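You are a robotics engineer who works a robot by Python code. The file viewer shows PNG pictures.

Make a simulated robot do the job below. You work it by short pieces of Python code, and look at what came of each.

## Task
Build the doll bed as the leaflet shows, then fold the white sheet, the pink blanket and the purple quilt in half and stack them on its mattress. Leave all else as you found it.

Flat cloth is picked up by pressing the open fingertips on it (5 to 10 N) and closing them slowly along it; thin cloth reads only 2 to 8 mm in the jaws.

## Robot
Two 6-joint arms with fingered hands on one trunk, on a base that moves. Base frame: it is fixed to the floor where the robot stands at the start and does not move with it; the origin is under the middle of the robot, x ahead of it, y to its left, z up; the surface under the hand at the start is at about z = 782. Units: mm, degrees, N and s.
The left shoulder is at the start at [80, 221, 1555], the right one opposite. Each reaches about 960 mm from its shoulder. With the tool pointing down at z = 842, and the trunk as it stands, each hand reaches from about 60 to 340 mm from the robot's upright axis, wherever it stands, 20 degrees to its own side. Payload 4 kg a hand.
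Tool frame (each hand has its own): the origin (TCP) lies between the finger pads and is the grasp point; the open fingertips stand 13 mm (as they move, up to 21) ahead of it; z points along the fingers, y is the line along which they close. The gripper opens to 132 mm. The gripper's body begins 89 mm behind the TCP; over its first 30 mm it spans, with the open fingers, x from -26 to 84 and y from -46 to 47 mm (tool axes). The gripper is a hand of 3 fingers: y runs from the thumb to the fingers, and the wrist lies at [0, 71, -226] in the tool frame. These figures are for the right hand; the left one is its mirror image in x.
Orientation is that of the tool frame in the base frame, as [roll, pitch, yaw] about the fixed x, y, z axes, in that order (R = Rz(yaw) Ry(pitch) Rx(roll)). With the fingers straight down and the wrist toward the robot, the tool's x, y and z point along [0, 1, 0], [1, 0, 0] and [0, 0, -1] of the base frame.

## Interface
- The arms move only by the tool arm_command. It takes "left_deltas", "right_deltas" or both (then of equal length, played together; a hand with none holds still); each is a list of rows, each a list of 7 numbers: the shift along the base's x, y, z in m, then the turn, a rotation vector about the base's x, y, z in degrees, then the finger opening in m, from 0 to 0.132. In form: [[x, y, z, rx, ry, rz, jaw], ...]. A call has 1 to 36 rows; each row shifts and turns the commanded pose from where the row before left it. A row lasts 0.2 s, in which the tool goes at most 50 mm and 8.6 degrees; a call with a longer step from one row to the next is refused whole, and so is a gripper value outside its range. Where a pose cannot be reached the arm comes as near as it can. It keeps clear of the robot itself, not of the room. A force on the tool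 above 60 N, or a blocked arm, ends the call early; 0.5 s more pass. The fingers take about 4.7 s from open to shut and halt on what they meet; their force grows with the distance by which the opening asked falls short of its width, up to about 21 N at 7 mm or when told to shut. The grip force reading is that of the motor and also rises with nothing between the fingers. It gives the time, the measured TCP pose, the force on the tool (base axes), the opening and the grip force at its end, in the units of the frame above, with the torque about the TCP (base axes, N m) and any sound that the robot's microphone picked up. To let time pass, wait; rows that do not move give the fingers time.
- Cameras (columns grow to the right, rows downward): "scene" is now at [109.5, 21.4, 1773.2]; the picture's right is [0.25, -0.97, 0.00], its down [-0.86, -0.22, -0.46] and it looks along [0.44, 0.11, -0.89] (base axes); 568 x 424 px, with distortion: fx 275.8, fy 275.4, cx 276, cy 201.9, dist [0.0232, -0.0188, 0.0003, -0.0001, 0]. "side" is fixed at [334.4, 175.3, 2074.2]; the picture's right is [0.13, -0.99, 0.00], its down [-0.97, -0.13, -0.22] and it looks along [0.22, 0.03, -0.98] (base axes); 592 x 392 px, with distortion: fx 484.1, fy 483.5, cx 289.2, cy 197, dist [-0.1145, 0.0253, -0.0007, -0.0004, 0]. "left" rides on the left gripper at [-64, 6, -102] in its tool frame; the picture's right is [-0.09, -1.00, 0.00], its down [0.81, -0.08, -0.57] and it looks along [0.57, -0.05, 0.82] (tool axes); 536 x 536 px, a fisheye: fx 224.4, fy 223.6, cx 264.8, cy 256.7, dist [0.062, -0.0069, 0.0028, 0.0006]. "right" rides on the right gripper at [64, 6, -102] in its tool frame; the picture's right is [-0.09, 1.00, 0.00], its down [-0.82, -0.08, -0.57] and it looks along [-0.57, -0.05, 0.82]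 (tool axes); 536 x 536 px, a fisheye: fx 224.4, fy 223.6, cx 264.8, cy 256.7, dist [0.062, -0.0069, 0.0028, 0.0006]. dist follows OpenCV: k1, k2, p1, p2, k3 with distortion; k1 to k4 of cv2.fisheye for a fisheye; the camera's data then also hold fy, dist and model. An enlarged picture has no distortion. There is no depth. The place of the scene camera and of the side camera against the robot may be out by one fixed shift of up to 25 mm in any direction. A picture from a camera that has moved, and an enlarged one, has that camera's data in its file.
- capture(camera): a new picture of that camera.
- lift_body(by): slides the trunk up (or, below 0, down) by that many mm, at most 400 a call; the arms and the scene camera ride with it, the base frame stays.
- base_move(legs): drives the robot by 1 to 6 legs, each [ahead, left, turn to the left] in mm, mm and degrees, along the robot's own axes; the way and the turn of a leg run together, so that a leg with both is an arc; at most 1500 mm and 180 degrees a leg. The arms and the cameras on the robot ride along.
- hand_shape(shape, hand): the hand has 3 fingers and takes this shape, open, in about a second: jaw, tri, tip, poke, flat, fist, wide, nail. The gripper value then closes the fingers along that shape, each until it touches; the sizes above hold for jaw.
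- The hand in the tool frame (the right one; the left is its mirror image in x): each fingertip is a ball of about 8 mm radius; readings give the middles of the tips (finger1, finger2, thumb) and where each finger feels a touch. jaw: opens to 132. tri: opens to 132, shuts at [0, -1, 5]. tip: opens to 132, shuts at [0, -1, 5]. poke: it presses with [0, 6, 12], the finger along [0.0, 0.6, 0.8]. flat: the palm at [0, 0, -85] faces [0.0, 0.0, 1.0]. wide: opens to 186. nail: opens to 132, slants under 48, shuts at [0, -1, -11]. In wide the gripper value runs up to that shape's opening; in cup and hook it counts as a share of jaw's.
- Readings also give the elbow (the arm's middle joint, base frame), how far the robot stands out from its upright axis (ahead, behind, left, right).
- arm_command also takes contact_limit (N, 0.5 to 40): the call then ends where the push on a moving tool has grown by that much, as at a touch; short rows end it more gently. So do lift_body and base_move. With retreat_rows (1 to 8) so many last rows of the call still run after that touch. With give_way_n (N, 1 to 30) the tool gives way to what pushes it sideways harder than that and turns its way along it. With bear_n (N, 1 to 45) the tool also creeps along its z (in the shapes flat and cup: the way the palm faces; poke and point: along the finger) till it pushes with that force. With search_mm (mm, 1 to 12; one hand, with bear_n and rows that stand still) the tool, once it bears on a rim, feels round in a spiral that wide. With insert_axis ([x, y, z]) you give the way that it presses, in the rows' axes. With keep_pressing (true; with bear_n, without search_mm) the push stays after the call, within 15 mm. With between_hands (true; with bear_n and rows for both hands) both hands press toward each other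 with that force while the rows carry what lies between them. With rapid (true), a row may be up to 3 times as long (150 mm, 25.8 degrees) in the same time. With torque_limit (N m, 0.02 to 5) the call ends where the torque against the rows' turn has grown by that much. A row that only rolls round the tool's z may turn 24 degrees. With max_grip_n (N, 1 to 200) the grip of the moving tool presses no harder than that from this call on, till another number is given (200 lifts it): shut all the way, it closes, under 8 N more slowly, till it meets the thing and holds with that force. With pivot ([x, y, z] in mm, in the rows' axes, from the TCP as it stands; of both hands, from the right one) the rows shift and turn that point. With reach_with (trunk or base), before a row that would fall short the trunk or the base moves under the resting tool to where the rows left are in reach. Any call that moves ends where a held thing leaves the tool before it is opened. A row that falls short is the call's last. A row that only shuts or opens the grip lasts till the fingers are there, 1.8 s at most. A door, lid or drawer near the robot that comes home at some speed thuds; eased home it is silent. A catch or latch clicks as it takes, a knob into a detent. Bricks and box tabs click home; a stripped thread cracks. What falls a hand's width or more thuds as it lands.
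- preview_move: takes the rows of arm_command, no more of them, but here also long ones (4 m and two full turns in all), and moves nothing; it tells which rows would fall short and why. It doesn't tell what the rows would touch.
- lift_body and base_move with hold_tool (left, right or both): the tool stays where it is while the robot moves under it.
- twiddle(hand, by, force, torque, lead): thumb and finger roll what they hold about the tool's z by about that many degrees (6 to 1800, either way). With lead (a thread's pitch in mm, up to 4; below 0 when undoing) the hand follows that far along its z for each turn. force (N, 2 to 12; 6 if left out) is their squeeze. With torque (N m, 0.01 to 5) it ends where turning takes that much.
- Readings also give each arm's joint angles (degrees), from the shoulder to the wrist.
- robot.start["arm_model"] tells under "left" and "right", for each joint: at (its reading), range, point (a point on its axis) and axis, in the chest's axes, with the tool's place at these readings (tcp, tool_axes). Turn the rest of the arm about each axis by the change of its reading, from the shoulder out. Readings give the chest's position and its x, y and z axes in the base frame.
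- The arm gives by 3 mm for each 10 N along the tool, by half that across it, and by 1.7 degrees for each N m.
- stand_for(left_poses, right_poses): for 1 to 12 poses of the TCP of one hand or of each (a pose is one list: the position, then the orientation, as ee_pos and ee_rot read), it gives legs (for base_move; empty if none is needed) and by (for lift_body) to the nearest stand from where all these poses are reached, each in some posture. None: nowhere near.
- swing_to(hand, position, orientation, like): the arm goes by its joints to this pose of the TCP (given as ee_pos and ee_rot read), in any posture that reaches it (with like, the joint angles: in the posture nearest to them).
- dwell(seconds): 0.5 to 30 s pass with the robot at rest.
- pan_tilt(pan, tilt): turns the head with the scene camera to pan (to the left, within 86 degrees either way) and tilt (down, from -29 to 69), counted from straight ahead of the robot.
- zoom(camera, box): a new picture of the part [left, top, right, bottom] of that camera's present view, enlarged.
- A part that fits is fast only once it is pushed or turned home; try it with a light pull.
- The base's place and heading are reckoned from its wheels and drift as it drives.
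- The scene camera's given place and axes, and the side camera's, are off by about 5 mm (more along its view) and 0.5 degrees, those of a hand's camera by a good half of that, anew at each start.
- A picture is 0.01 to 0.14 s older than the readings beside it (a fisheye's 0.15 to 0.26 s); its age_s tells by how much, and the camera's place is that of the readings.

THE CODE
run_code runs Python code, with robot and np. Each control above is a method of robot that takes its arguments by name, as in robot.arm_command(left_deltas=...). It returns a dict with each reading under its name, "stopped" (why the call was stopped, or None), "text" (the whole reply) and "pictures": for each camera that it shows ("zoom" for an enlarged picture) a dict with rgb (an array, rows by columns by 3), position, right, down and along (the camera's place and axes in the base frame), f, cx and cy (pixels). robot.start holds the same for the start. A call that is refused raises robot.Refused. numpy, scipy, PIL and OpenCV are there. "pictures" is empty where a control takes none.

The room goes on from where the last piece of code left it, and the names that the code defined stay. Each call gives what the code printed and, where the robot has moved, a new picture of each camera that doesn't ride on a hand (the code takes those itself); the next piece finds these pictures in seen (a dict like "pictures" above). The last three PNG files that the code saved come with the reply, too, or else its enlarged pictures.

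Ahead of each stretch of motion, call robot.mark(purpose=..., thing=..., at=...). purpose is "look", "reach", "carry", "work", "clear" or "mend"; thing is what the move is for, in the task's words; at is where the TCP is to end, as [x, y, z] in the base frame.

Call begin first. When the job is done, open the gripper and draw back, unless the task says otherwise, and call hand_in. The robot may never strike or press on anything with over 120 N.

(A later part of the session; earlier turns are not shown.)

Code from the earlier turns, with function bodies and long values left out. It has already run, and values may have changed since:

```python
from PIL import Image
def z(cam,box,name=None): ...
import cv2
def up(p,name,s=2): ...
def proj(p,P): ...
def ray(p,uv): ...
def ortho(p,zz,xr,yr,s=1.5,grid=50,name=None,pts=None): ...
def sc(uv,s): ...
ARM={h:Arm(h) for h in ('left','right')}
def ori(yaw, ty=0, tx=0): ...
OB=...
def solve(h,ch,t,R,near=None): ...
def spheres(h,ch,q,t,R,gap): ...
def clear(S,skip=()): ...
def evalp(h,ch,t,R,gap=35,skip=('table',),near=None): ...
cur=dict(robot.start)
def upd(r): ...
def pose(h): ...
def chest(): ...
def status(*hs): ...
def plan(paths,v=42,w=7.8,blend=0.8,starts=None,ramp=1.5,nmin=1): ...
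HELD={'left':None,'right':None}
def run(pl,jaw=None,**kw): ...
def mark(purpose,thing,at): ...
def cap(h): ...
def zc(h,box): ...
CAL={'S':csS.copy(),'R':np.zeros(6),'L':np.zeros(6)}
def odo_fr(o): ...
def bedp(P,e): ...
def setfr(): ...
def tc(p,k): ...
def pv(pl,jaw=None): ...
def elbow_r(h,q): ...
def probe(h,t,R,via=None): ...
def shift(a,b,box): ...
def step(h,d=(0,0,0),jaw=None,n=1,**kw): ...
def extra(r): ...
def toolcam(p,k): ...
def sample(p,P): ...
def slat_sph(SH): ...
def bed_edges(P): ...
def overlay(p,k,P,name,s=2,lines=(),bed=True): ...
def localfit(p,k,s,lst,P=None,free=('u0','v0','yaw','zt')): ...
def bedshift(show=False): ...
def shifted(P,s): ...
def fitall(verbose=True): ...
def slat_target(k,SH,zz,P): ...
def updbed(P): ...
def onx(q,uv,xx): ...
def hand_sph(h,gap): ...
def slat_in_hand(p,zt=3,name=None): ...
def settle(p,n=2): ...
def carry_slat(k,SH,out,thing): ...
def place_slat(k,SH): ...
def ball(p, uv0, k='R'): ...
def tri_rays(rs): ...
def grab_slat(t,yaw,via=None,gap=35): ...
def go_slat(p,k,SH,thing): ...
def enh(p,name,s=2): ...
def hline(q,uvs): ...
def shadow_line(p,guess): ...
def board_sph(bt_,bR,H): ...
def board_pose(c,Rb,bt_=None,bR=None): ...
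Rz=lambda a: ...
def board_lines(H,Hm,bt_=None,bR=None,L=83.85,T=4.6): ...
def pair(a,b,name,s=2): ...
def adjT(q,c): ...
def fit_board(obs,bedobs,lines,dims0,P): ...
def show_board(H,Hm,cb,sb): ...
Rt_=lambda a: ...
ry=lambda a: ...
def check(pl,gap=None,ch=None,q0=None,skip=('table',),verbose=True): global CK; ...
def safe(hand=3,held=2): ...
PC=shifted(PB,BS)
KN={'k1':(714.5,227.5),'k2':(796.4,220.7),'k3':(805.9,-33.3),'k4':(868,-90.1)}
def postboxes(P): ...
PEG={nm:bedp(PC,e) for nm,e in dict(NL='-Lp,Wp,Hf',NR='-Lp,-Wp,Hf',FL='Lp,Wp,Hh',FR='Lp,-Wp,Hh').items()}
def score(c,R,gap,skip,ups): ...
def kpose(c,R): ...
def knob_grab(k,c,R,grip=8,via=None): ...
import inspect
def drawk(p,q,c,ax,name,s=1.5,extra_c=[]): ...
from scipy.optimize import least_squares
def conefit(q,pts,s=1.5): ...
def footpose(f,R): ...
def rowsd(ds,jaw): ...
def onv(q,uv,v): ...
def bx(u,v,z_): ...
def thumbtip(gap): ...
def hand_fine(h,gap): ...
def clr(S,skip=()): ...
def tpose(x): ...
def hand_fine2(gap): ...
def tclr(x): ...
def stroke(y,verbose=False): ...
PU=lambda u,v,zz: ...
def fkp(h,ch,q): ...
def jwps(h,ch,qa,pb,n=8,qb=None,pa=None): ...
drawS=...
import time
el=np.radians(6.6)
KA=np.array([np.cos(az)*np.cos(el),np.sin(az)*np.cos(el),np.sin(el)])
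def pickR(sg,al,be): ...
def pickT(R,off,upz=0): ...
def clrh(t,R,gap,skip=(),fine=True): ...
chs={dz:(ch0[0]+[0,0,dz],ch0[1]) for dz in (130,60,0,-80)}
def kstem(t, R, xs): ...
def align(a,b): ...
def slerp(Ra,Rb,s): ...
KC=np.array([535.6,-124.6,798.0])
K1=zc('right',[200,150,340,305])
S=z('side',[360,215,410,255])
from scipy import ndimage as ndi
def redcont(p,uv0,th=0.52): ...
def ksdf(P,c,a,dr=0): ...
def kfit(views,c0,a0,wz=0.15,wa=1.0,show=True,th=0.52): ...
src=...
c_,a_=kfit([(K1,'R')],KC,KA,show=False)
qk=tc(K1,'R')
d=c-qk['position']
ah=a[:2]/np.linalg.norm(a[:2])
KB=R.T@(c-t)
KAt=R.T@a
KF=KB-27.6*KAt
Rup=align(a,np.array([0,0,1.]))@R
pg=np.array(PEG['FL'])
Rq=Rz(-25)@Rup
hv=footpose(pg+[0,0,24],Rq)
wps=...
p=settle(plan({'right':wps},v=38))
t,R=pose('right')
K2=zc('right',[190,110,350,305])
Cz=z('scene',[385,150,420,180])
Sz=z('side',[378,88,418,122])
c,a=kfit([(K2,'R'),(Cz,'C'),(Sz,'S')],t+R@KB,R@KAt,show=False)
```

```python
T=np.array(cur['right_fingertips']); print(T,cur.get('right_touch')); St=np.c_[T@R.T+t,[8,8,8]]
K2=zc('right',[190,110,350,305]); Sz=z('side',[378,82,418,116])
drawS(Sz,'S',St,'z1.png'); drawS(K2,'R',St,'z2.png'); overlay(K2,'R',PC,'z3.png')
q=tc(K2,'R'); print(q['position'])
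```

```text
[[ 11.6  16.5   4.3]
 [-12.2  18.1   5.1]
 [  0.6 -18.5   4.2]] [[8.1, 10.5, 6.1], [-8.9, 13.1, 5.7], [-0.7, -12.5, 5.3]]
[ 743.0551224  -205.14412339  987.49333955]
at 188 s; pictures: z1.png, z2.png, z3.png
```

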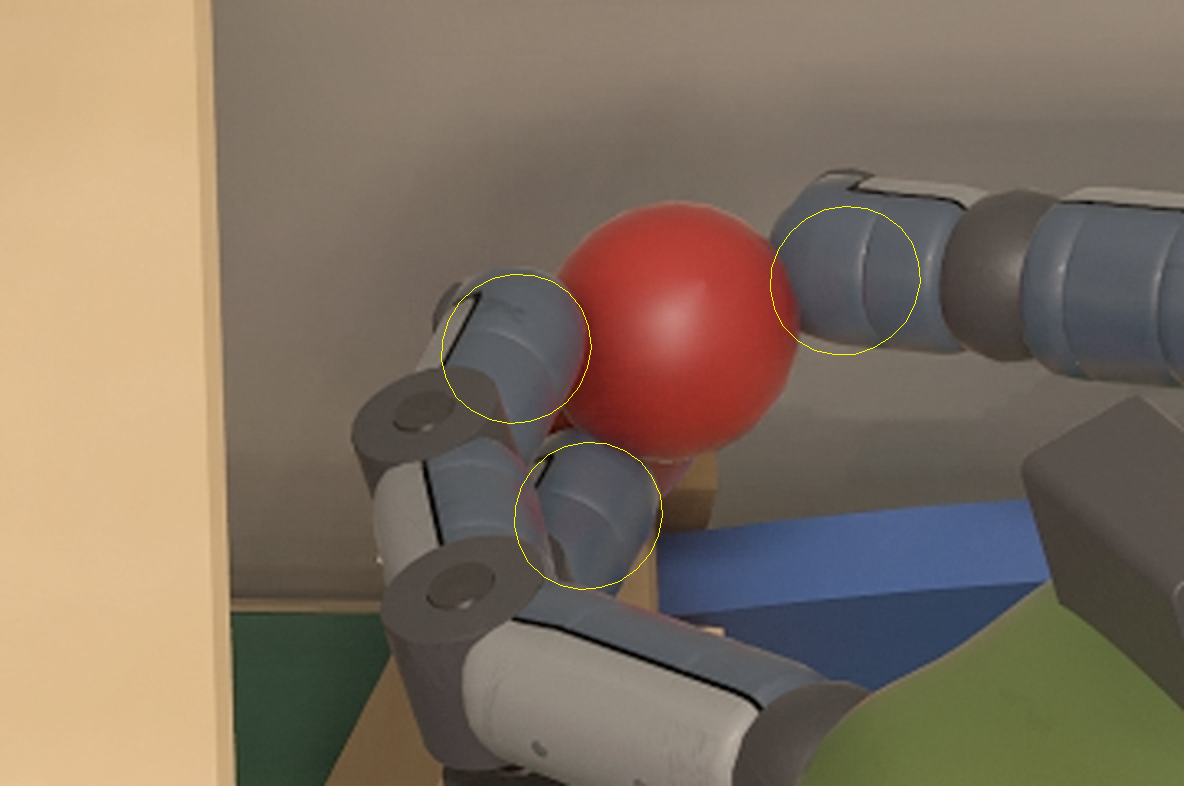

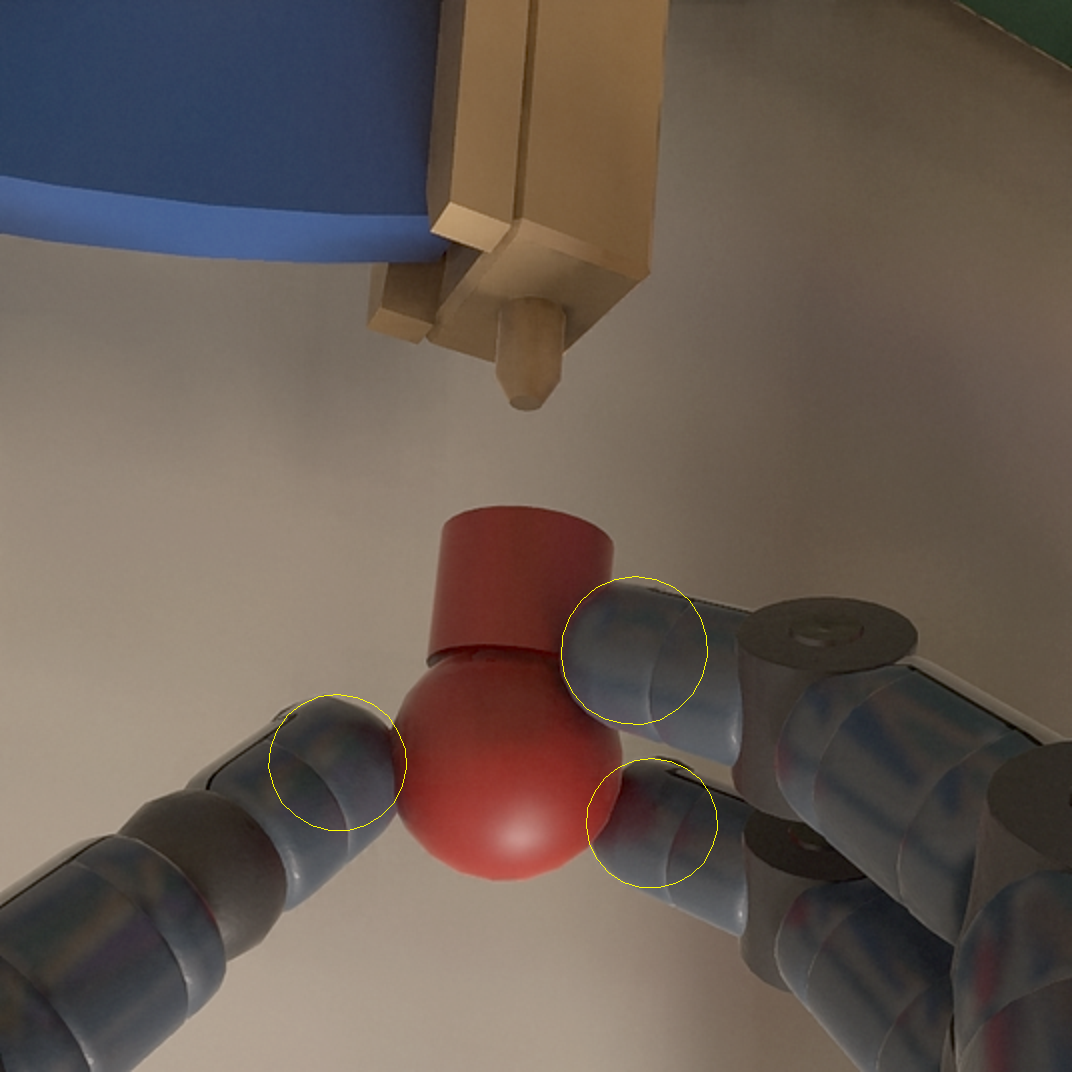

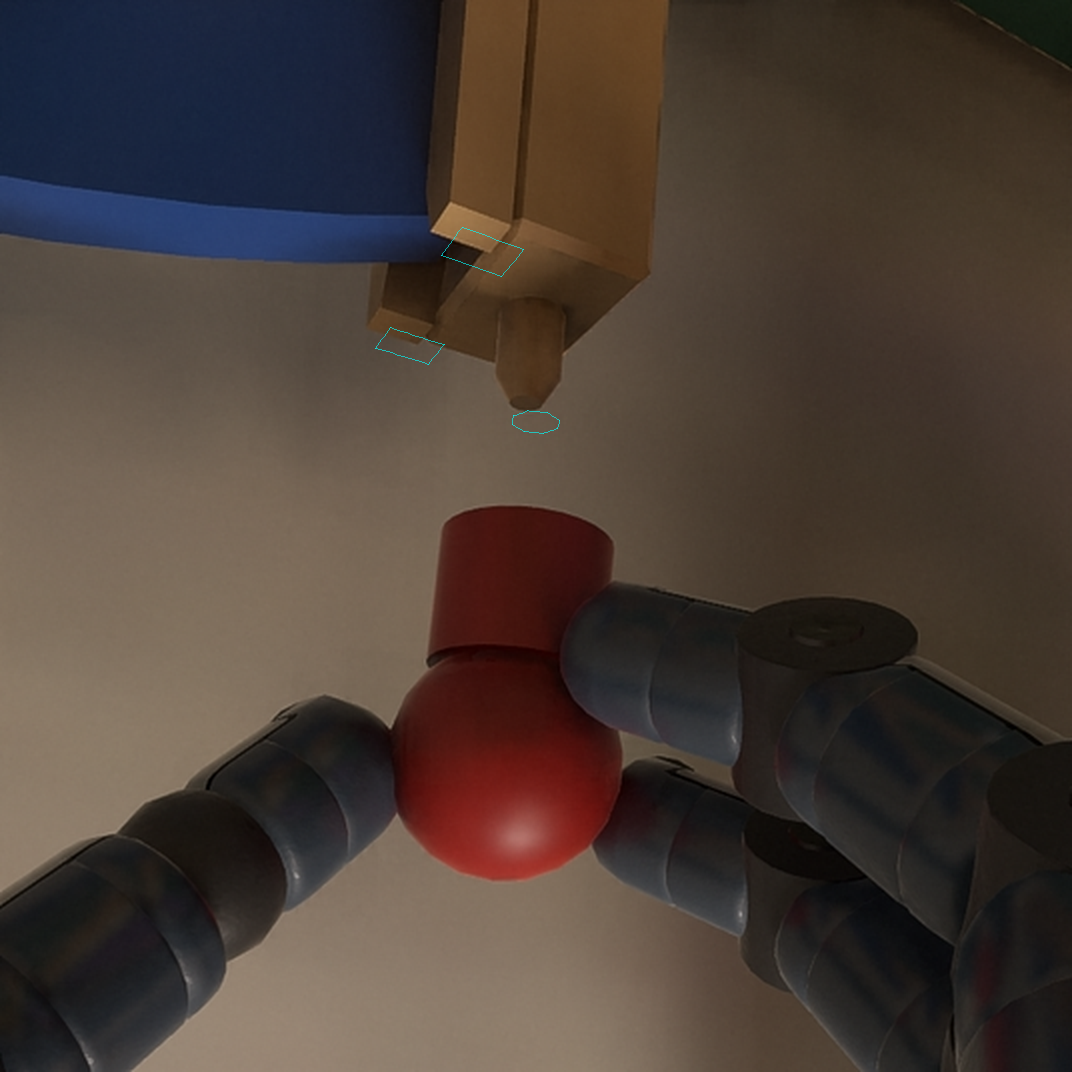

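```python
qh=tc(K2,'R'); qs=tc(Sz,'S')
obs=[(pg+[0,0,10.7],(526,402)),(bedp(PC,'Lp-pa,Wc,Hh') if False else np.array([pg[0]-14.1,-170.0+0.3,919.1]),(448,203)),(np.array([pg[0]+14.1,-170.0+0.3,919.1]),(368,326))]
def rs(d):
    qq=dict(qh); qq['position']=qh['position']+d
    e=[(proj(qq,P)-np.array(sc(uv,2)))/5.5*3 for P,uv in obs]
    e.append((proj(qs,St[0,:3]+d)-proj(qs,St[0,:3])-np.array([0,-6.5]))/4.6*2)
    return np.concatenate(e)
r=least_squares(rs,np.zeros(3)); dl=r.x; print('delta',dl.round(2),r.fun.round(1))
qq=dict(qh); qq['position']=qh['position']+dl
n1,a1=conefit(qq,[(394,765),(402,715),(430,675),(400,815),(440,862),(505,881),(565,865),(605,825),(622,765)],2)
n2,a2=conefit(qs,[(560,272),(610,218),(680,201),(745,220),(785,270),(800,335),(775,405),(725,448),(665,459)],2)
print('r',np.sin(a1)*np.linalg.norm(t+R@KB-qq['position']),np.sin(a2)*np.linalg.norm(t+R@KB-qs['position']))
def tri2(o1,d1,o2,d2):
    s=np.linalg.lstsq(np.c_[d1,-d2],o2-o1,rcond=None)[0]; return o1+d1*s[0],o2+d2*s[1]
c1,c2=tri2(qq['position'],n1,qs['position'],n2); print(c1.round(1),c2.round(1),'rel peg',(c1-pg).round(1),'in tool',(R.T@(c1-dl-t)).round(1))
m=(ray(qq,sc((442,527),2))+ray(qq,sc((613,545),2)))/2; m/=np.linalg.norm(m); f=qq['position']+m*((c1-27.6*np.array([0,0,1])-qq['position'])@m); print('foot',(f-pg).round(1),np.linalg.norm(f-c1))
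```

```text
delta [-0.19  1.24  2.39] [ 0.4 -0.3  1.1 -0.5 -0.2  0.4 -1.4  1.2]
r 13.593222171269979 13.888563158812124
[ 857.4 -151.3  973.6] [ 857.5 -151.6  973.8] rel peg [ 1.9  1.9 54.5] in tool [-2.5  1.   5.6]
foot [ 1.5  2.1 26.4] 28.108419825866893
at 188 s; pictures: none, as the robot has not moved
```

```python
mark('work','red knob',footpose(pg,Rq)[0]); t0,_=pose('right')
r=upd(robot.arm_command(right_deltas=rowsd([(-0.9,-1,-4),(-0.8,-1,-4),(0,0,-4)]+[(0,0,-3)]*6+[(0,0,0)],4),contact_limit=3.5)); status('right'); print(extra(r))
t,R=pose('right'); print('moved',(t-t0).round(1),cur['right_fingertips'])
K3=zc('right',[190,110,350,305]); drawk(K3,tc(K3,'R'),pg+[0,0,27.8]-dl,[0,0,1],'z1.png')
```

```text
t 189.4 stopped stopped in row 7 (right hand): the force on the tool changed by as much as was asked; the commanded pose now lies on the row's line, as far along as the tool got
right [ 852.2 -159.   957.7] yaw 118.7 zax [ 0.722  0.292 -0.627] F [1.3 0.7 1.3] gap 13.9 grip 8.0 q [   7.    8.   86.  -14.  -28. -108.]
['heard: thud', "stopped in row 7 (right hand): the force on the tool changed by as much as was asked; the commanded pose now lies on the row's line, as far along as the tool got"]
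moved [ -0.4  -2.9 -15.3] [[12.4, 9.7, 4.4], [-12.3, 10.8, 2.9], [-0.1, -10.4, 0.5]]
at 189 s; pictures: scene, side, z1.png
```

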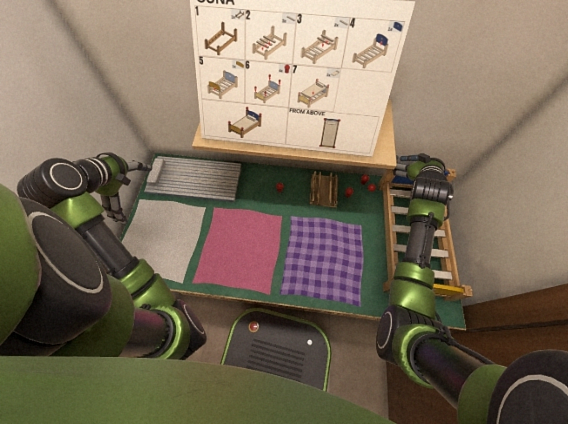

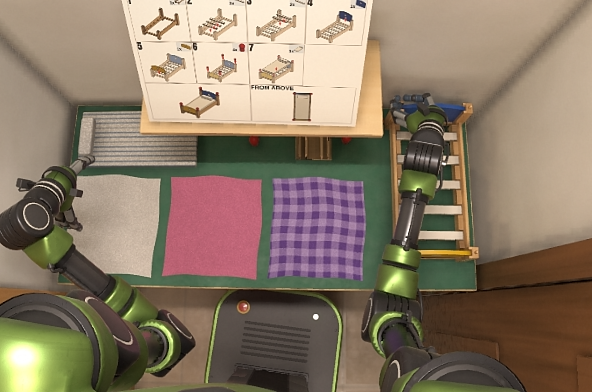

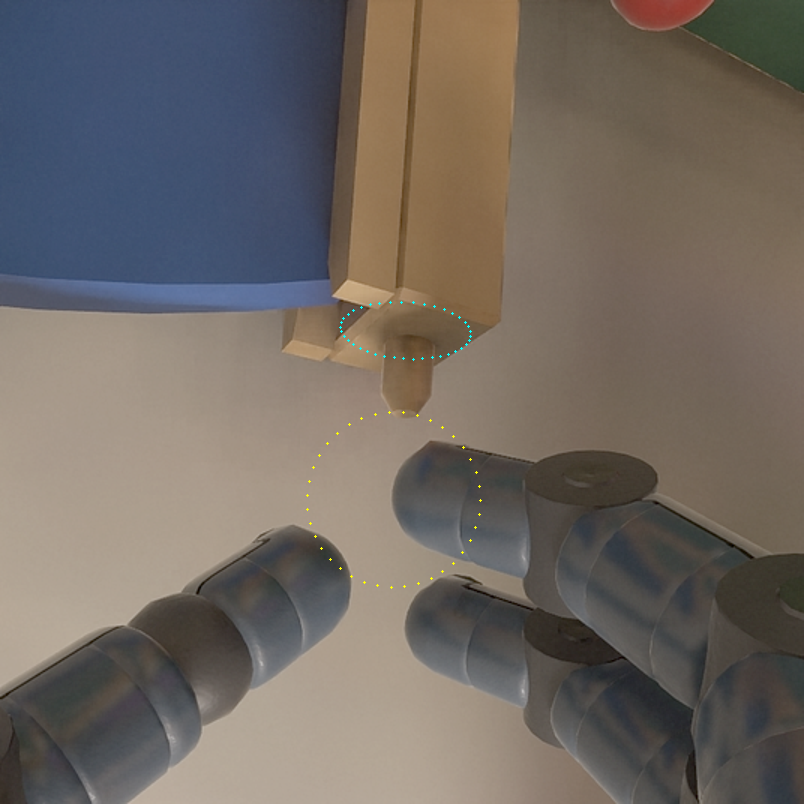

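```python
HELD['right']=None; time.sleep(1.5)
Cz=z('scene',[335,160,400,210]); up(Cz,'z1.png',2)
H=cap('right'); up(H,'z2.png',2)
def toolview(p,name=None):
    q=toolcam(p,'R'); o=q['position']; zc_=np.array([5,2,10.])-o; L=np.linalg.norm(zc_); zc_/=L; xr=np.array([0,1.,0]); xr-=zc_*(xr@zc_); xr/=np.linalg.norm(xr); yr=np.cross(zc_,xr)
    g=(np.arange(500)-250)/8.; P=o+zc_*L+g[None,:,None]*xr+g[:,None,None]*yr; uv=proj(q,P).astype('float32')
    return (255*(cv2.remap(p['rgb'],uv[...,0],uv[...,1],cv2.INTER_CUBIC)/255.)**.6).astype('uint8')
Image.fromarray(np.hstack([toolview(K1),toolview(K2)])).save('z3.png')
```

```text
at 190 s; pictures: z1.png, z2.png, z3.png
```

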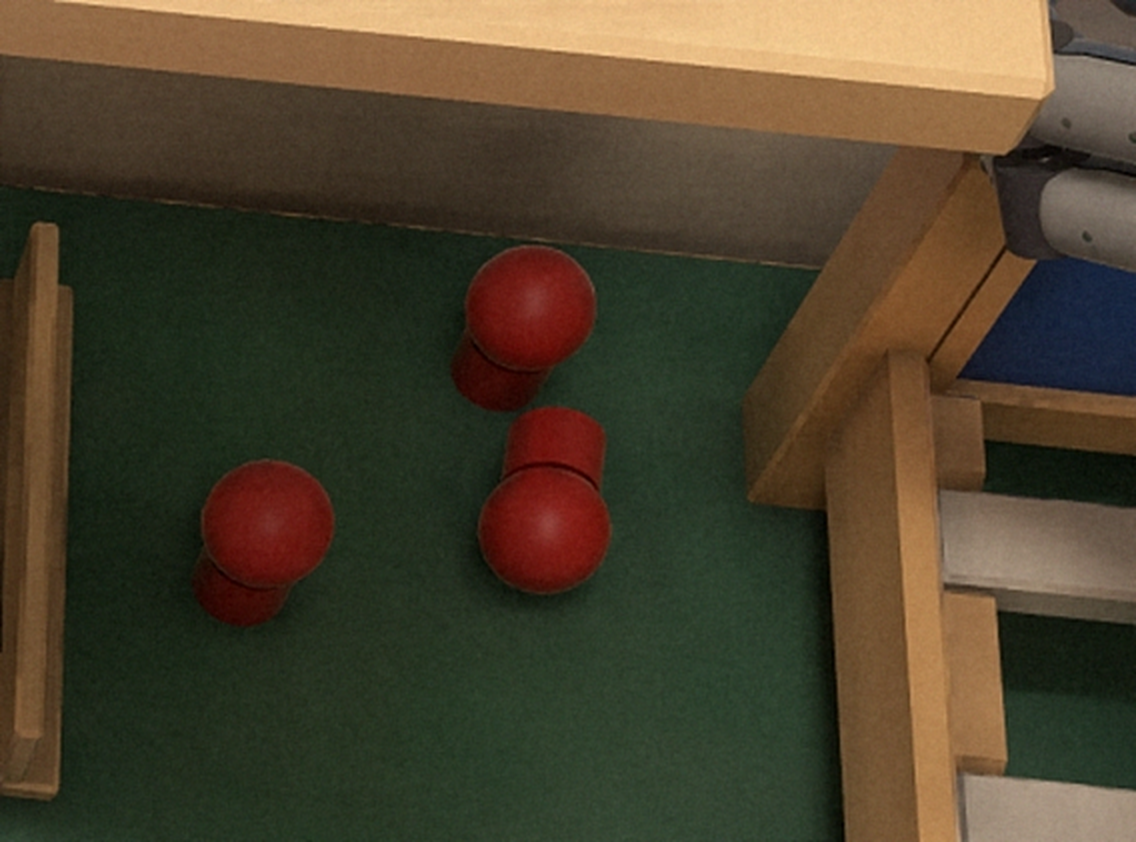

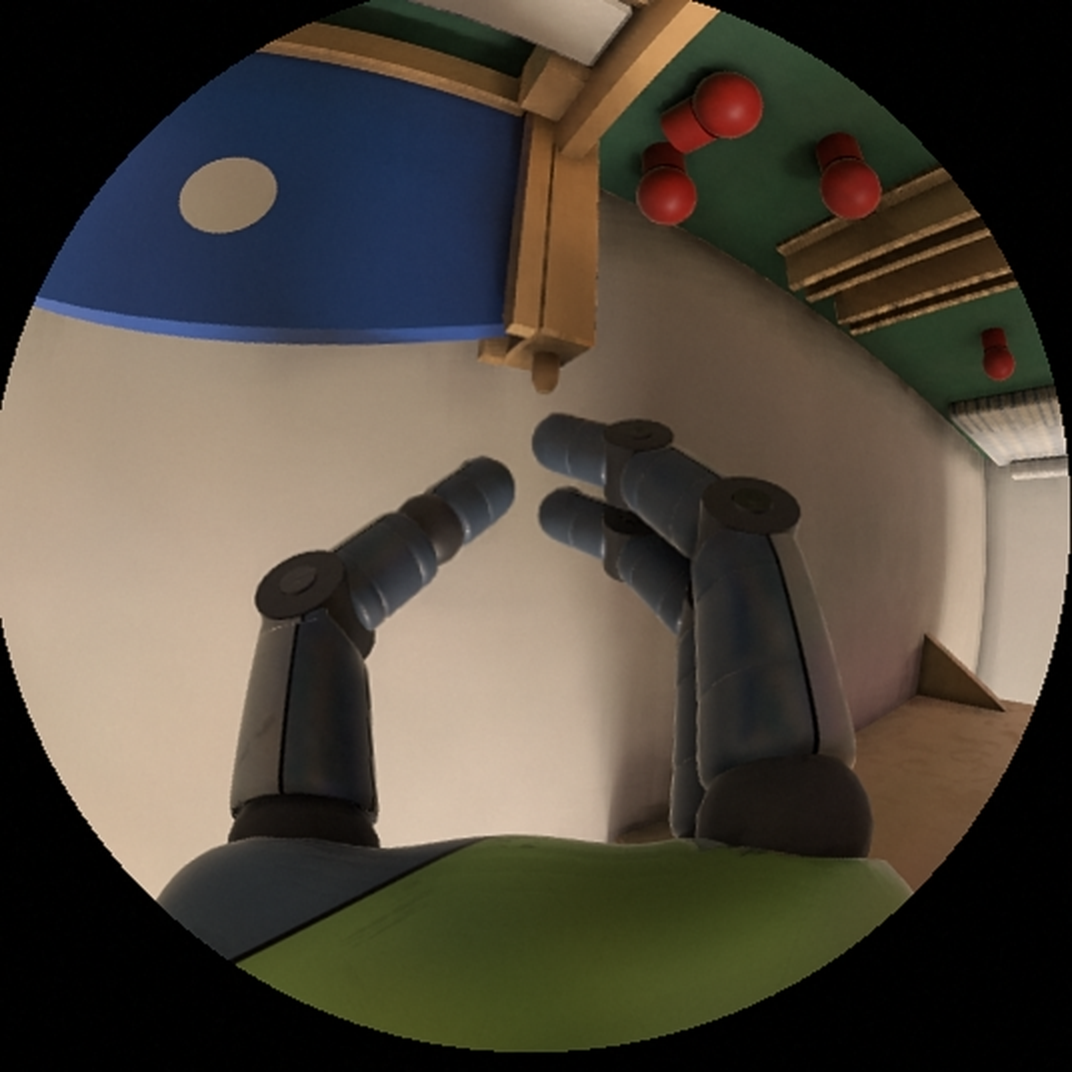

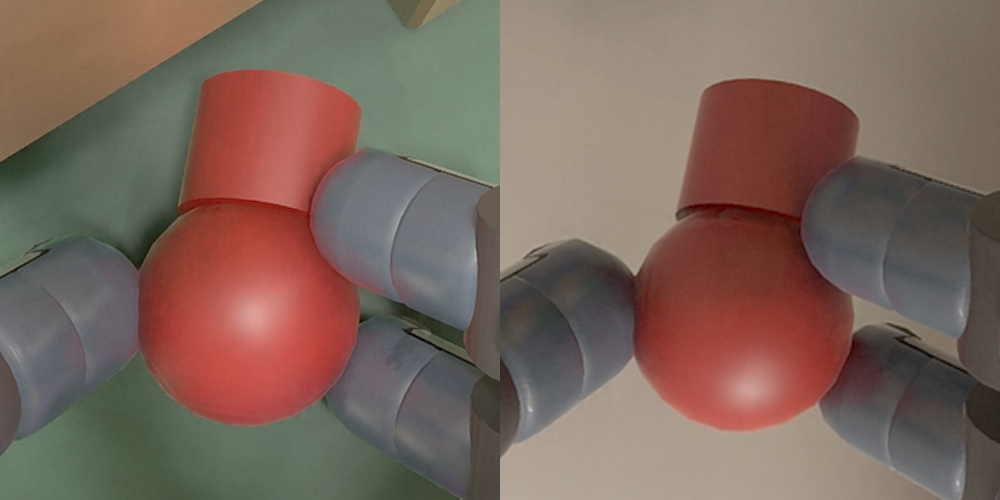

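```python
upd(robot.dwell(seconds=0.5)) if False else None
K4=zc('right',[190,110,350,305]); overlay(K4,'R',PC,'z1.png'); print(pose('right')[0], K4.get('age_s'), K2.get('age_s'), K4['position'], K3['position'])
Sz=z('side',[378,82,418,116]); t,R=pose('right'); up(Sz,'z2.png',2)
Hk=zc('right',[305,20,455,125]); up(Hk,'z3.png',2)
print(CAL)
```

```text
[ 852.2485902  -158.97613349  957.7       ] 0.227 0.24 [ 763.8 -118.6  973.1] [ 764.2 -118.7  972.8]
{'S': array([ -3.46229469, -16.35226426,  -1.05568604,  -0.02078209,
        -0.05051286,   0.07800378]), 'R': array([ 0.54321256,  1.03581914, -0.10433225,  0.11641309,  0.03208634,
        0.0725324 ]), 'L': array([-6.73891235e-21, -2.75374827e-20,  3.55705559e-20, -5.10598278e-21,
        5.78905855e-21, -2.26162342e-21]), 'C': array([ -5.88290606, -16.54004767,   4.59025113,   0.56862407,
        -0.11581755,   0.0666082 ]), 'C0': array([ -7.04914641, -13.79209161,   4.27899956,   0.33676311,
        -0.04939588,  -0.15013733])}
at 190 s; pictures: z1.png, z2.png, z3.png
```

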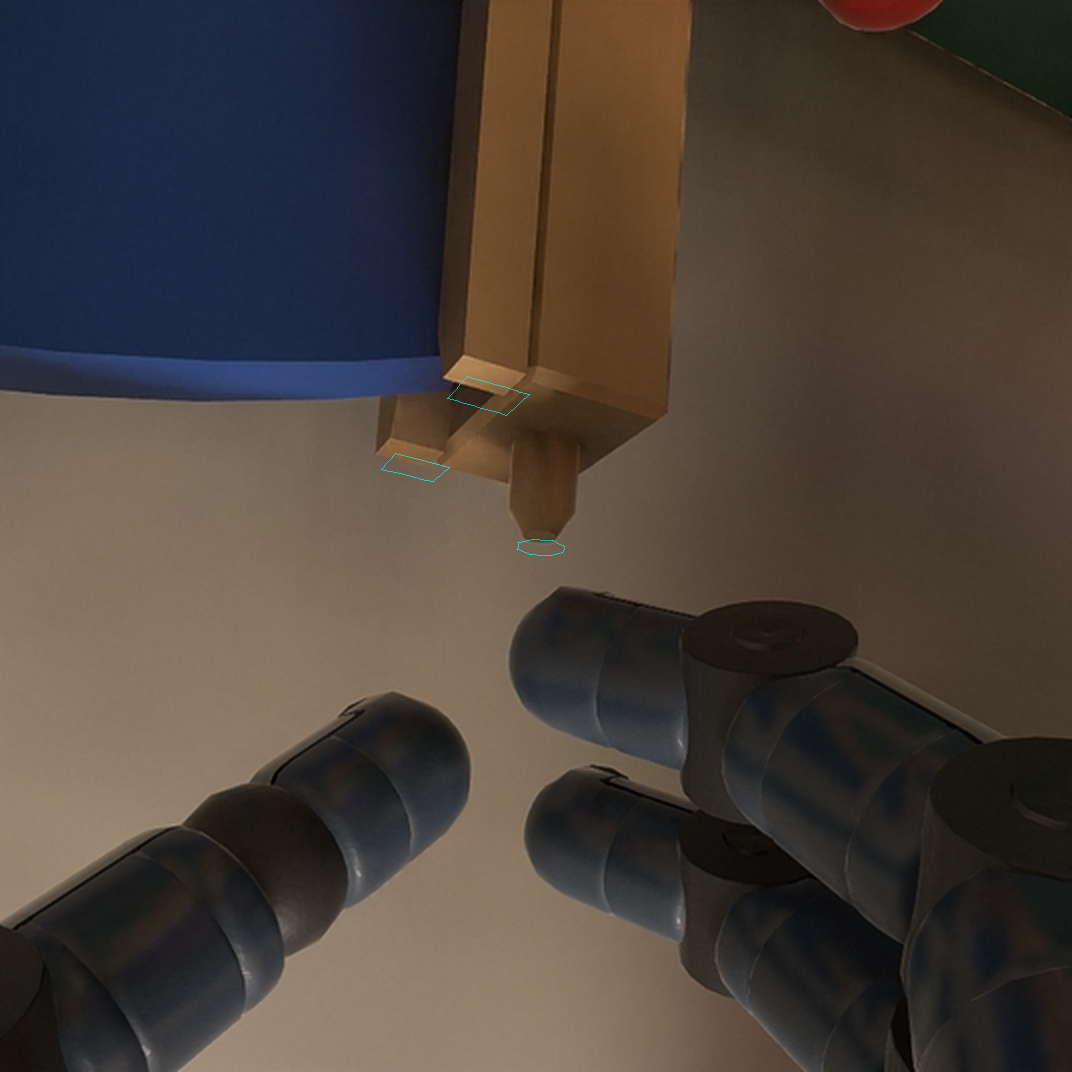

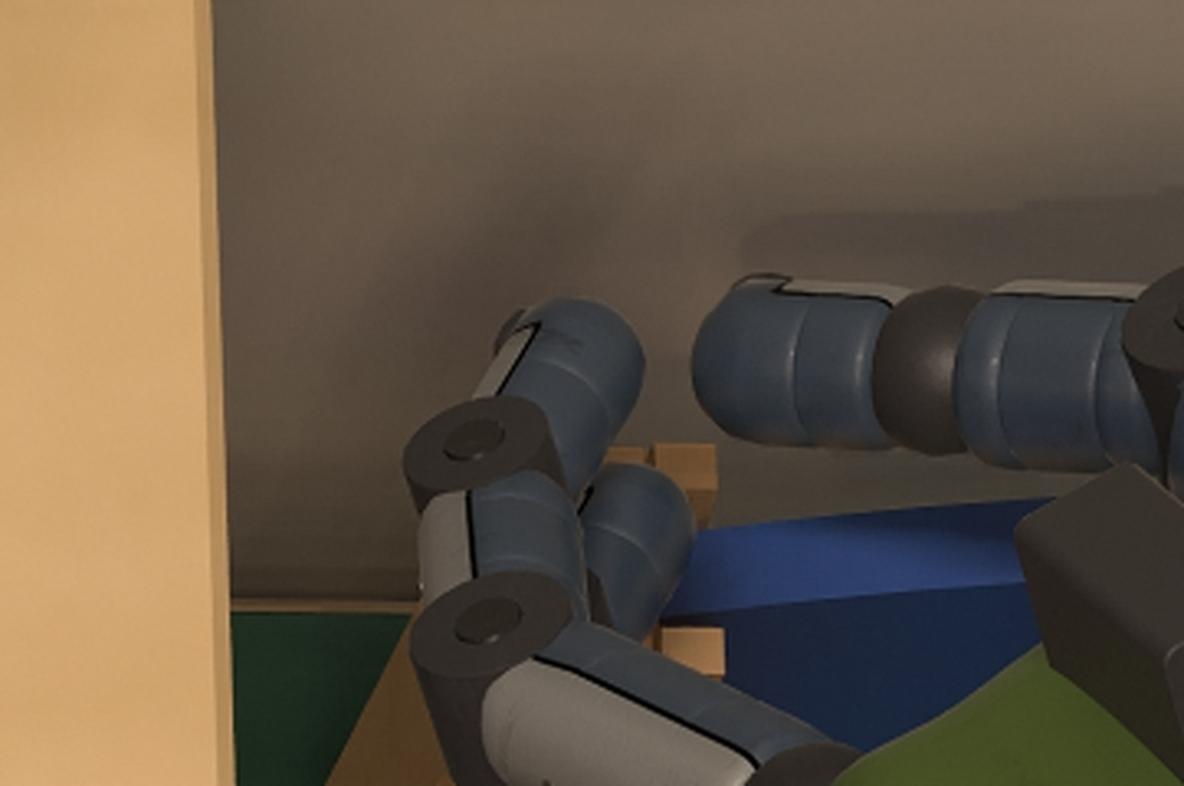

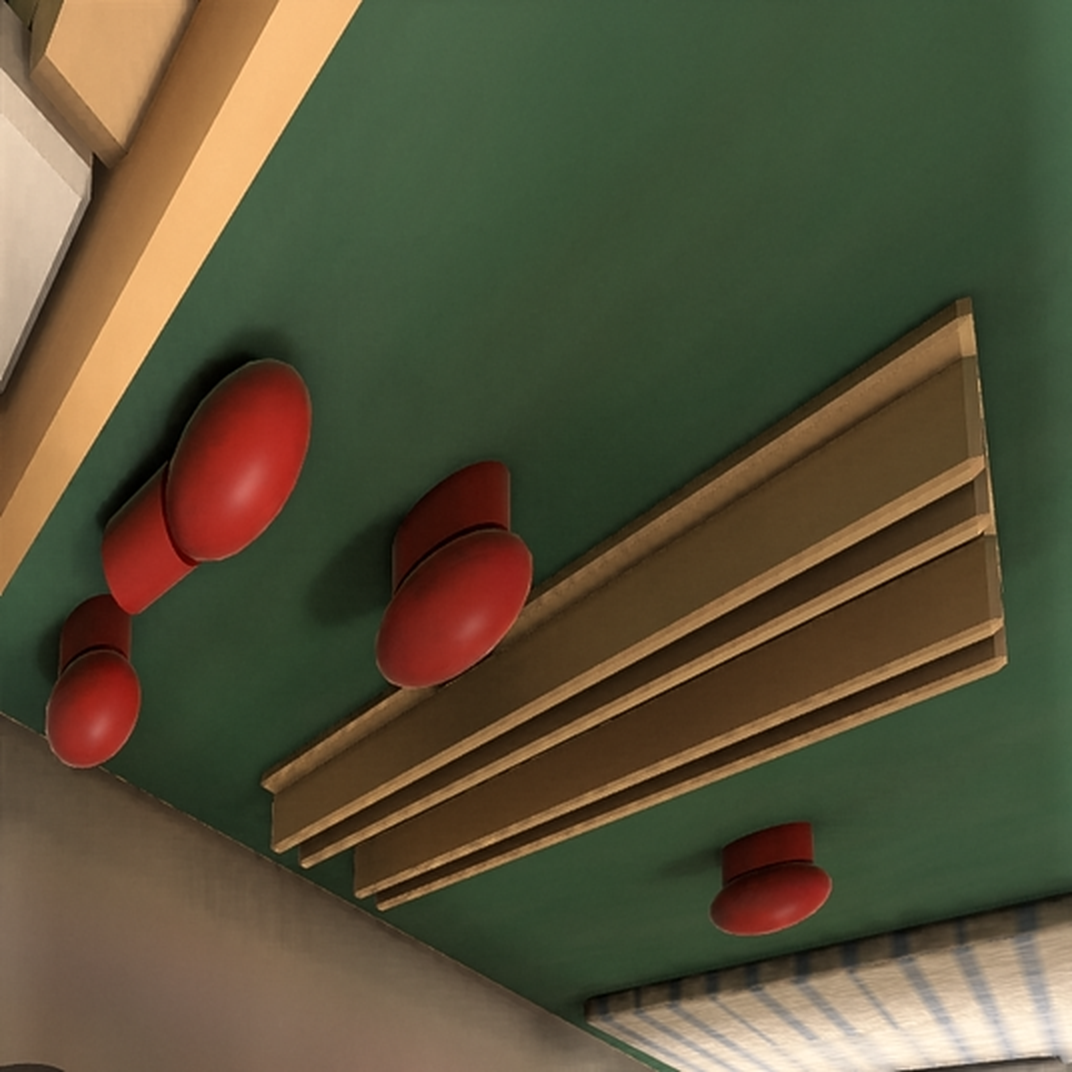

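```python
qh=tc(Hk,'R'); qc=tc(Cz,'C')
for nm,uh,uc in [('k1',(240,460),(545,530)),('k3',(455,605),(268,523)),('k4',(93,707),(531,307))]:
    b1=ball(Hk,sc(uh,2)); b2=ball(Cz,sc(uc,2),'C'); zz=798 if nm=='k1' else 812.2
    print(nm,(b1[0]+b1[1]*(zz-b1[0][2])/b1[1][2]).round(1),round(b1[3],2),(b2[0]+b2[1]*(zz-b2[0][2])/b2[1][2]).round(1),round(b2[3],2),[x.round(1) for x in tri2(b1[0],b1[1],b2[0],b2[1])])
ortho(qc,795,(790,890),(-150,-50),s=8,grid=10,name='z1.png'); ortho(qh,795,(790,890),(-150,-50),s=8,grid=10,name='z2.png')
```

```text
k1 [817.3 -99.3 798. ] 0.39 [820.4 -94.7 798. ] 0.57 [array([819.5, -96.2, 793. ]), array([822.4, -95.6, 794.7])]
k3 [803.7 -36.3 812.2] 0.54 [805.8 -31.4 812.2] 0.65 [array([805.1, -32.3, 808.4]), array([807.3, -31.9, 809.7])]
k4 [ 811.2 -108.1  812.2] 0.39 [868.3 -88.5 812.2] 0.61 [array([818.5, -97.6, 795.3]), array([862.2, -85.9, 821.3])]
at 190 s; pictures: z1.png, z2.png
```

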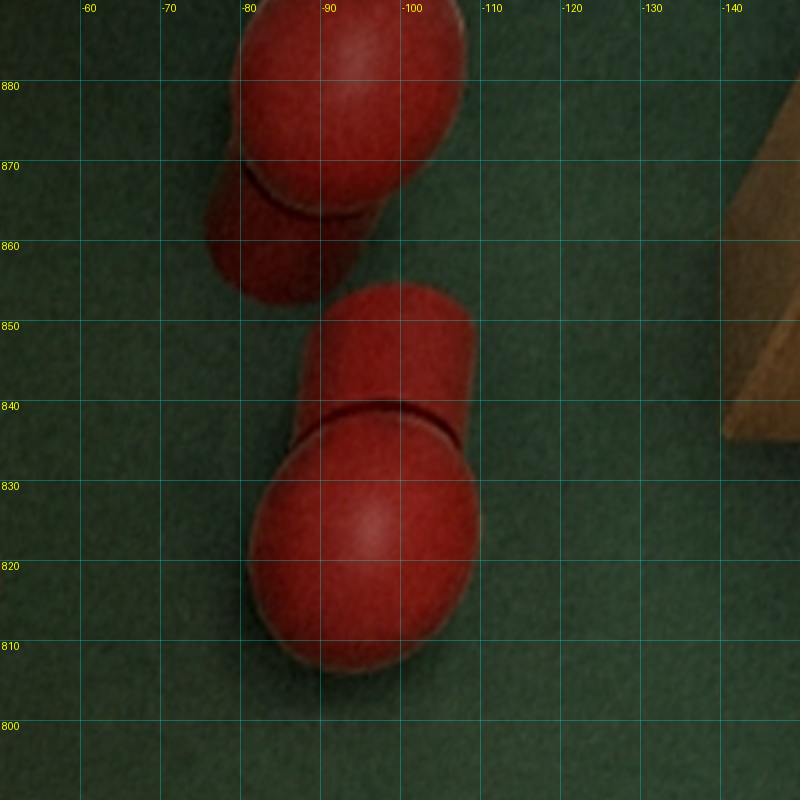

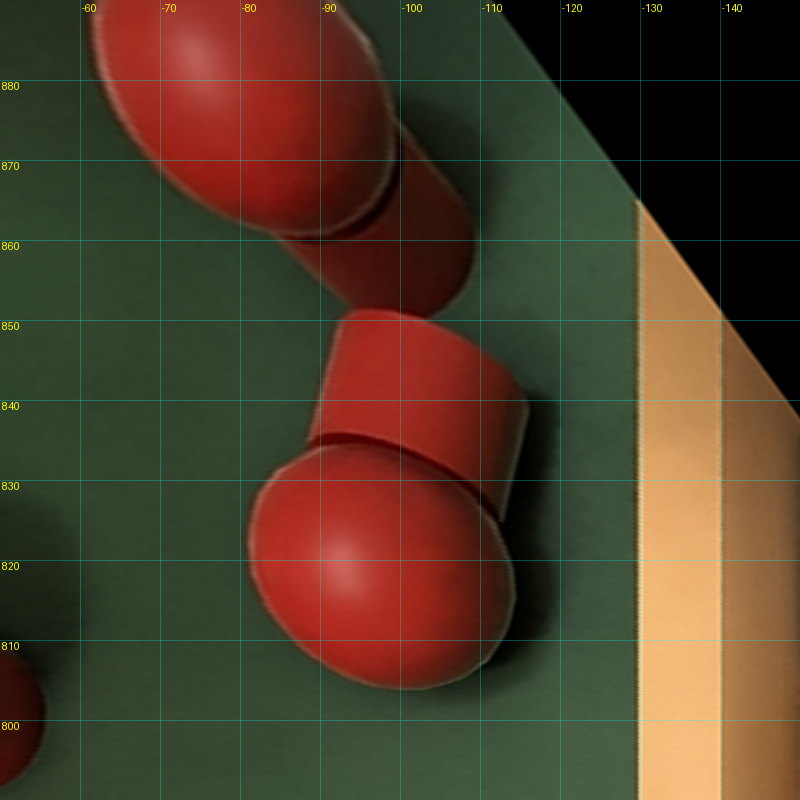

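```python
KN['k3']=(805.5,-33.3); KN['k4']=(868,-90); 
OB['k1']=bx((805,848),(-114,-83),(784,812))
GB=np.array([0,1.5,5.0])
def score2(c,R,gap,skip,ups,cx):
    s=99; j=None
    for dz in ups:
        t=np.array(c)+[0,0,dz]-R@GB; q=solve('right',cx,t,R)
        if q is None: return -99,None
        if j is None: j=q
        a,H=spheres('right',cx,q,t,R,gap); s=min(s,ARM['right'].margin(q)*2,clear(a)[0]-8,clear(H,skip)[0]*1.5)
        if s<0: return s,j
    return s,j
t0_=time.time(); RES={}
leans=[(0,0),(10,0),(20,0),(30,0),(-10,0),(-20,0),(-30,0),(0,10),(0,-10),(0,-20),(10,10),(10,-10),(-10,10),(-10,-10),(20,-10),(-20,-10),(-20,10),(20,10)]
targets={'k3':([*KN['k3'],812.2],('table','k3'),(0,25)),'k4':([*KN['k4'],812.2],('table','k4'),(0,25)),'k2':([*KN['k2'],812.2],('table','k2'),(0,15))}
for P_ in ('FL','FR','NL','NR'): targets[P_]=(np.array(PEG[P_])+[0,0,28],('table',),(0,25))
for dz in (130,0):
    for nm,(c,sk,ups) in targets.items():
        for le in leans:
            for yaw in range(90,271,15):
                RES[dz,nm,le,yaw]=score2(c,ori(yaw,*le),35,sk,ups,chs[dz])
print(time.time()-t0_)
for dz in (130,0):
    for nm in targets:
        for br in (-1,1):
            L_=sorted([(round(v[0]),k[2],k[3],int(v[1][5])) for k,v in RES.items() if k[0]==dz and k[1]==nm and v[1] is not None and np.sign(v[1][5])==br and v[0]>3],reverse=True)[:6]
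            print(dz,nm,br,L_)
```

```text
4.857124328613281
130 k3 -1 [(24, (-20, 10), 150, -122), (23, (20, 10), 180, -152), (21, (-20, 10), 165, -161), (21, (-30, 0), 135, -113), (20, (-10, 10), 165, -149), (20, (-30, 0), 150, -148)]
130 k3 1 [(31, (20, 10), 210, 134), (25, (20, 10), 225, 103), (22, (30, 0), 210, 160), (21, (-10, 10), 225, 107), (21, (-20, 10), 195, 138), (20, (20, 10), 240, 83)]
130 k4 -1 []
130 k4 1 []
130 k2 -1 [(39, (-20, 10), 180, -134), (37, (-30, 0), 165, -125), (37, (-30, 0), 150, -92), (36, (-30, 0), 135, -69), (36, (-30, 0), 120, -52), (35, (-30, 0), 105, -36)]
130 k2 1 [(46, (30, 0), 240, 145), (45, (30, 0), 255, 107), (37, (30, 0), 270, 79), (37, (20, 10), 240, 114), (31, (20, 10), 255, 88), (29, (20, 10), 225, 157)]
130 FL -1 [(23, (-20, 10), 150, -151), (22, (-20, 0), 135, -136), (22, (-30, 0), 135, -138), (21, (-30, 0), 150, -161), (18, (-20, -10), 135, -142), (16, (-20, 0), 150, -157)]
130 FL 1 [(21, (20, 0), 240, 97), (19, (30, 0), 240, 92), (18, (20, -10), 270, 73), (16, (20, 10), 240, 89), (16, (20, 10), 225, 105), (16, (20, 0), 255, 82)]
130 FR -1 [(21, (-20, 0), 120, -135), (19, (-10, 0), 120, -133), (19, (-10, 0), 105, -115), (19, (-10, -10), 90, -104), (18, (-20, -10), 90, -105), (16, (-20, 10), 135, -152)]
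130 FR 1 [(23, (30, 0), 225, 88), (23, (20, 10), 210, 100), (23, (20, 0), 225, 92), (22, (30, 0), 210, 108), (18, (30, 0), 240, 71), (17, (20, 10), 195, 120)]
130 NL -1 [(22, (30, 0), 135, -144), (22, (20, 10), 105, -120), (18, (30, 0), 120, -136), (18, (20, 0), 120, -133), (18, (20, -10), 150, -159), (16, (20, 10), 120, -126)]
130 NL 1 [(23, (-20, -10), 195, 141), (23, (-20, -10), 180, 151), (21, (0, -20), 195, 147), (21, (-10, -10), 210, 129), (20, (0, -20), 225, 120), (20, (0, -20), 210, 134)]
130 NR -1 [(15, (20, -10), 105, -150), (15, (0, 0), 105, -147), (14, (20, -10), 90, -139), (12, (10, 0), 120, -161), (12, (10, 0), 105, -146), (12, (10, 0), 90, -133)]
130 NR 1 [(26, (20, -10), 195, 113), (26, (20, -10), 180, 132), (24, (10, -10), 195, 115), (23, (20, 0), 210, 86), (23, (20, -10), 210, 95), (20, (30, 0), 225, 63)]
0 k3 -1 [(27, (-20, 10), 165, -158), (24, (-20, 10), 150, -134), (21, (-10, 10), 165, -156), (21, (-30, 0), 135, -122), (20, (-30, 0), 150, -144), (19, (20, 10), 165, -153)]
0 k3 1 [(32, (20, 10), 210, 142), (25, (20, 10), 225, 120), (22, (30, 0), 210, 152), (21, (-10, 10), 225, 128), (21, (-20, 10), 195, 158), (20, (20, 10), 240, 102)]
0 k4 -1 []
0 k4 1 []
0 k2 -1 [(44, (-30, 0), 165, -130), (40, (-20, 10), 180, -143), (40, (-30, 0), 150, -108), (39, (-30, 0), 135, -88), (38, (-30, 0), 120, -72), (37, (-20, 10), 165, -120)]
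0 k2 1 [(47, (30, 0), 255, 118), (47, (30, 0), 240, 142), (40, (30, 0), 270, 97), (40, (20, 10), 240, 131), (34, (20, 10), 255, 110), (32, (20, 10), 270, 93)]
0 FL -1 [(23, (-20, 10), 150, -152), (23, (-30, 0), 150, -155), (22, (-20, 0), 135, -139), (22, (-30, 0), 135, -138), (18, (-20, -10), 135, -143), (16, (-20, 0), 150, -155)]
0 FL 1 [(21, (20, 0), 240, 108), (19, (30, 0), 240, 103), (18, (20, -10), 270, 84), (16, (20, 10), 240, 103), (16, (20, 10), 225, 117), (16, (20, 0), 255, 94)]
0 FR -1 [(21, (-20, 0), 120, -139), (19, (-10, 0), 120, -140), (19, (-10, 0), 105, -125), (19, (-10, -10), 90, -113), (18, (-20, -10), 90, -112), (16, (-20, 10), 135, -153)]
0 FR 1 [(23, (30, 0), 225, 100), (23, (20, 10), 210, 113), (23, (20, 0), 225, 104), (22, (30, 0), 210, 116), (18, (30, 0), 240, 85), (17, (20, 10), 195, 130)]
0 NL -1 [(14, (20, 10), 120, -146), (14, (20, 0), 135, -158), (11, (30, 0), 135, -161), (10, (10, 0), 120, -145), (9, (20, 10), 135, -152), (7, (10, 10), 120, -139)]
0 NL 1 [(15, (-20, 10), 195, 147), (11, (-20, 0), 180, 161), (10, (-10, 10), 210, 134), (9, (-30, 0), 180, 163), (8, (-10, 0), 195, 148), (8, (-10, -10), 180, 163)]
0 NR -1 [(15, (0, 0), 105, -155), (12, (10, 0), 105, -157), (12, (10, 0), 90, -147), (11, (-10, 10), 120, -166), (10, (20, 0), 90, -151), (10, (10, -10), 105, -160)]
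0 NR 1 [(25, (20, -10), 180, 135), (23, (20, -10), 195, 120), (19, (20, 0), 210, 101), (17, (30, 0), 225, 80), (17, (30, 0), 165, 146), (17, (20, -10), 210, 106)]
at 190 s; pictures: none, as the robot has not moved
```

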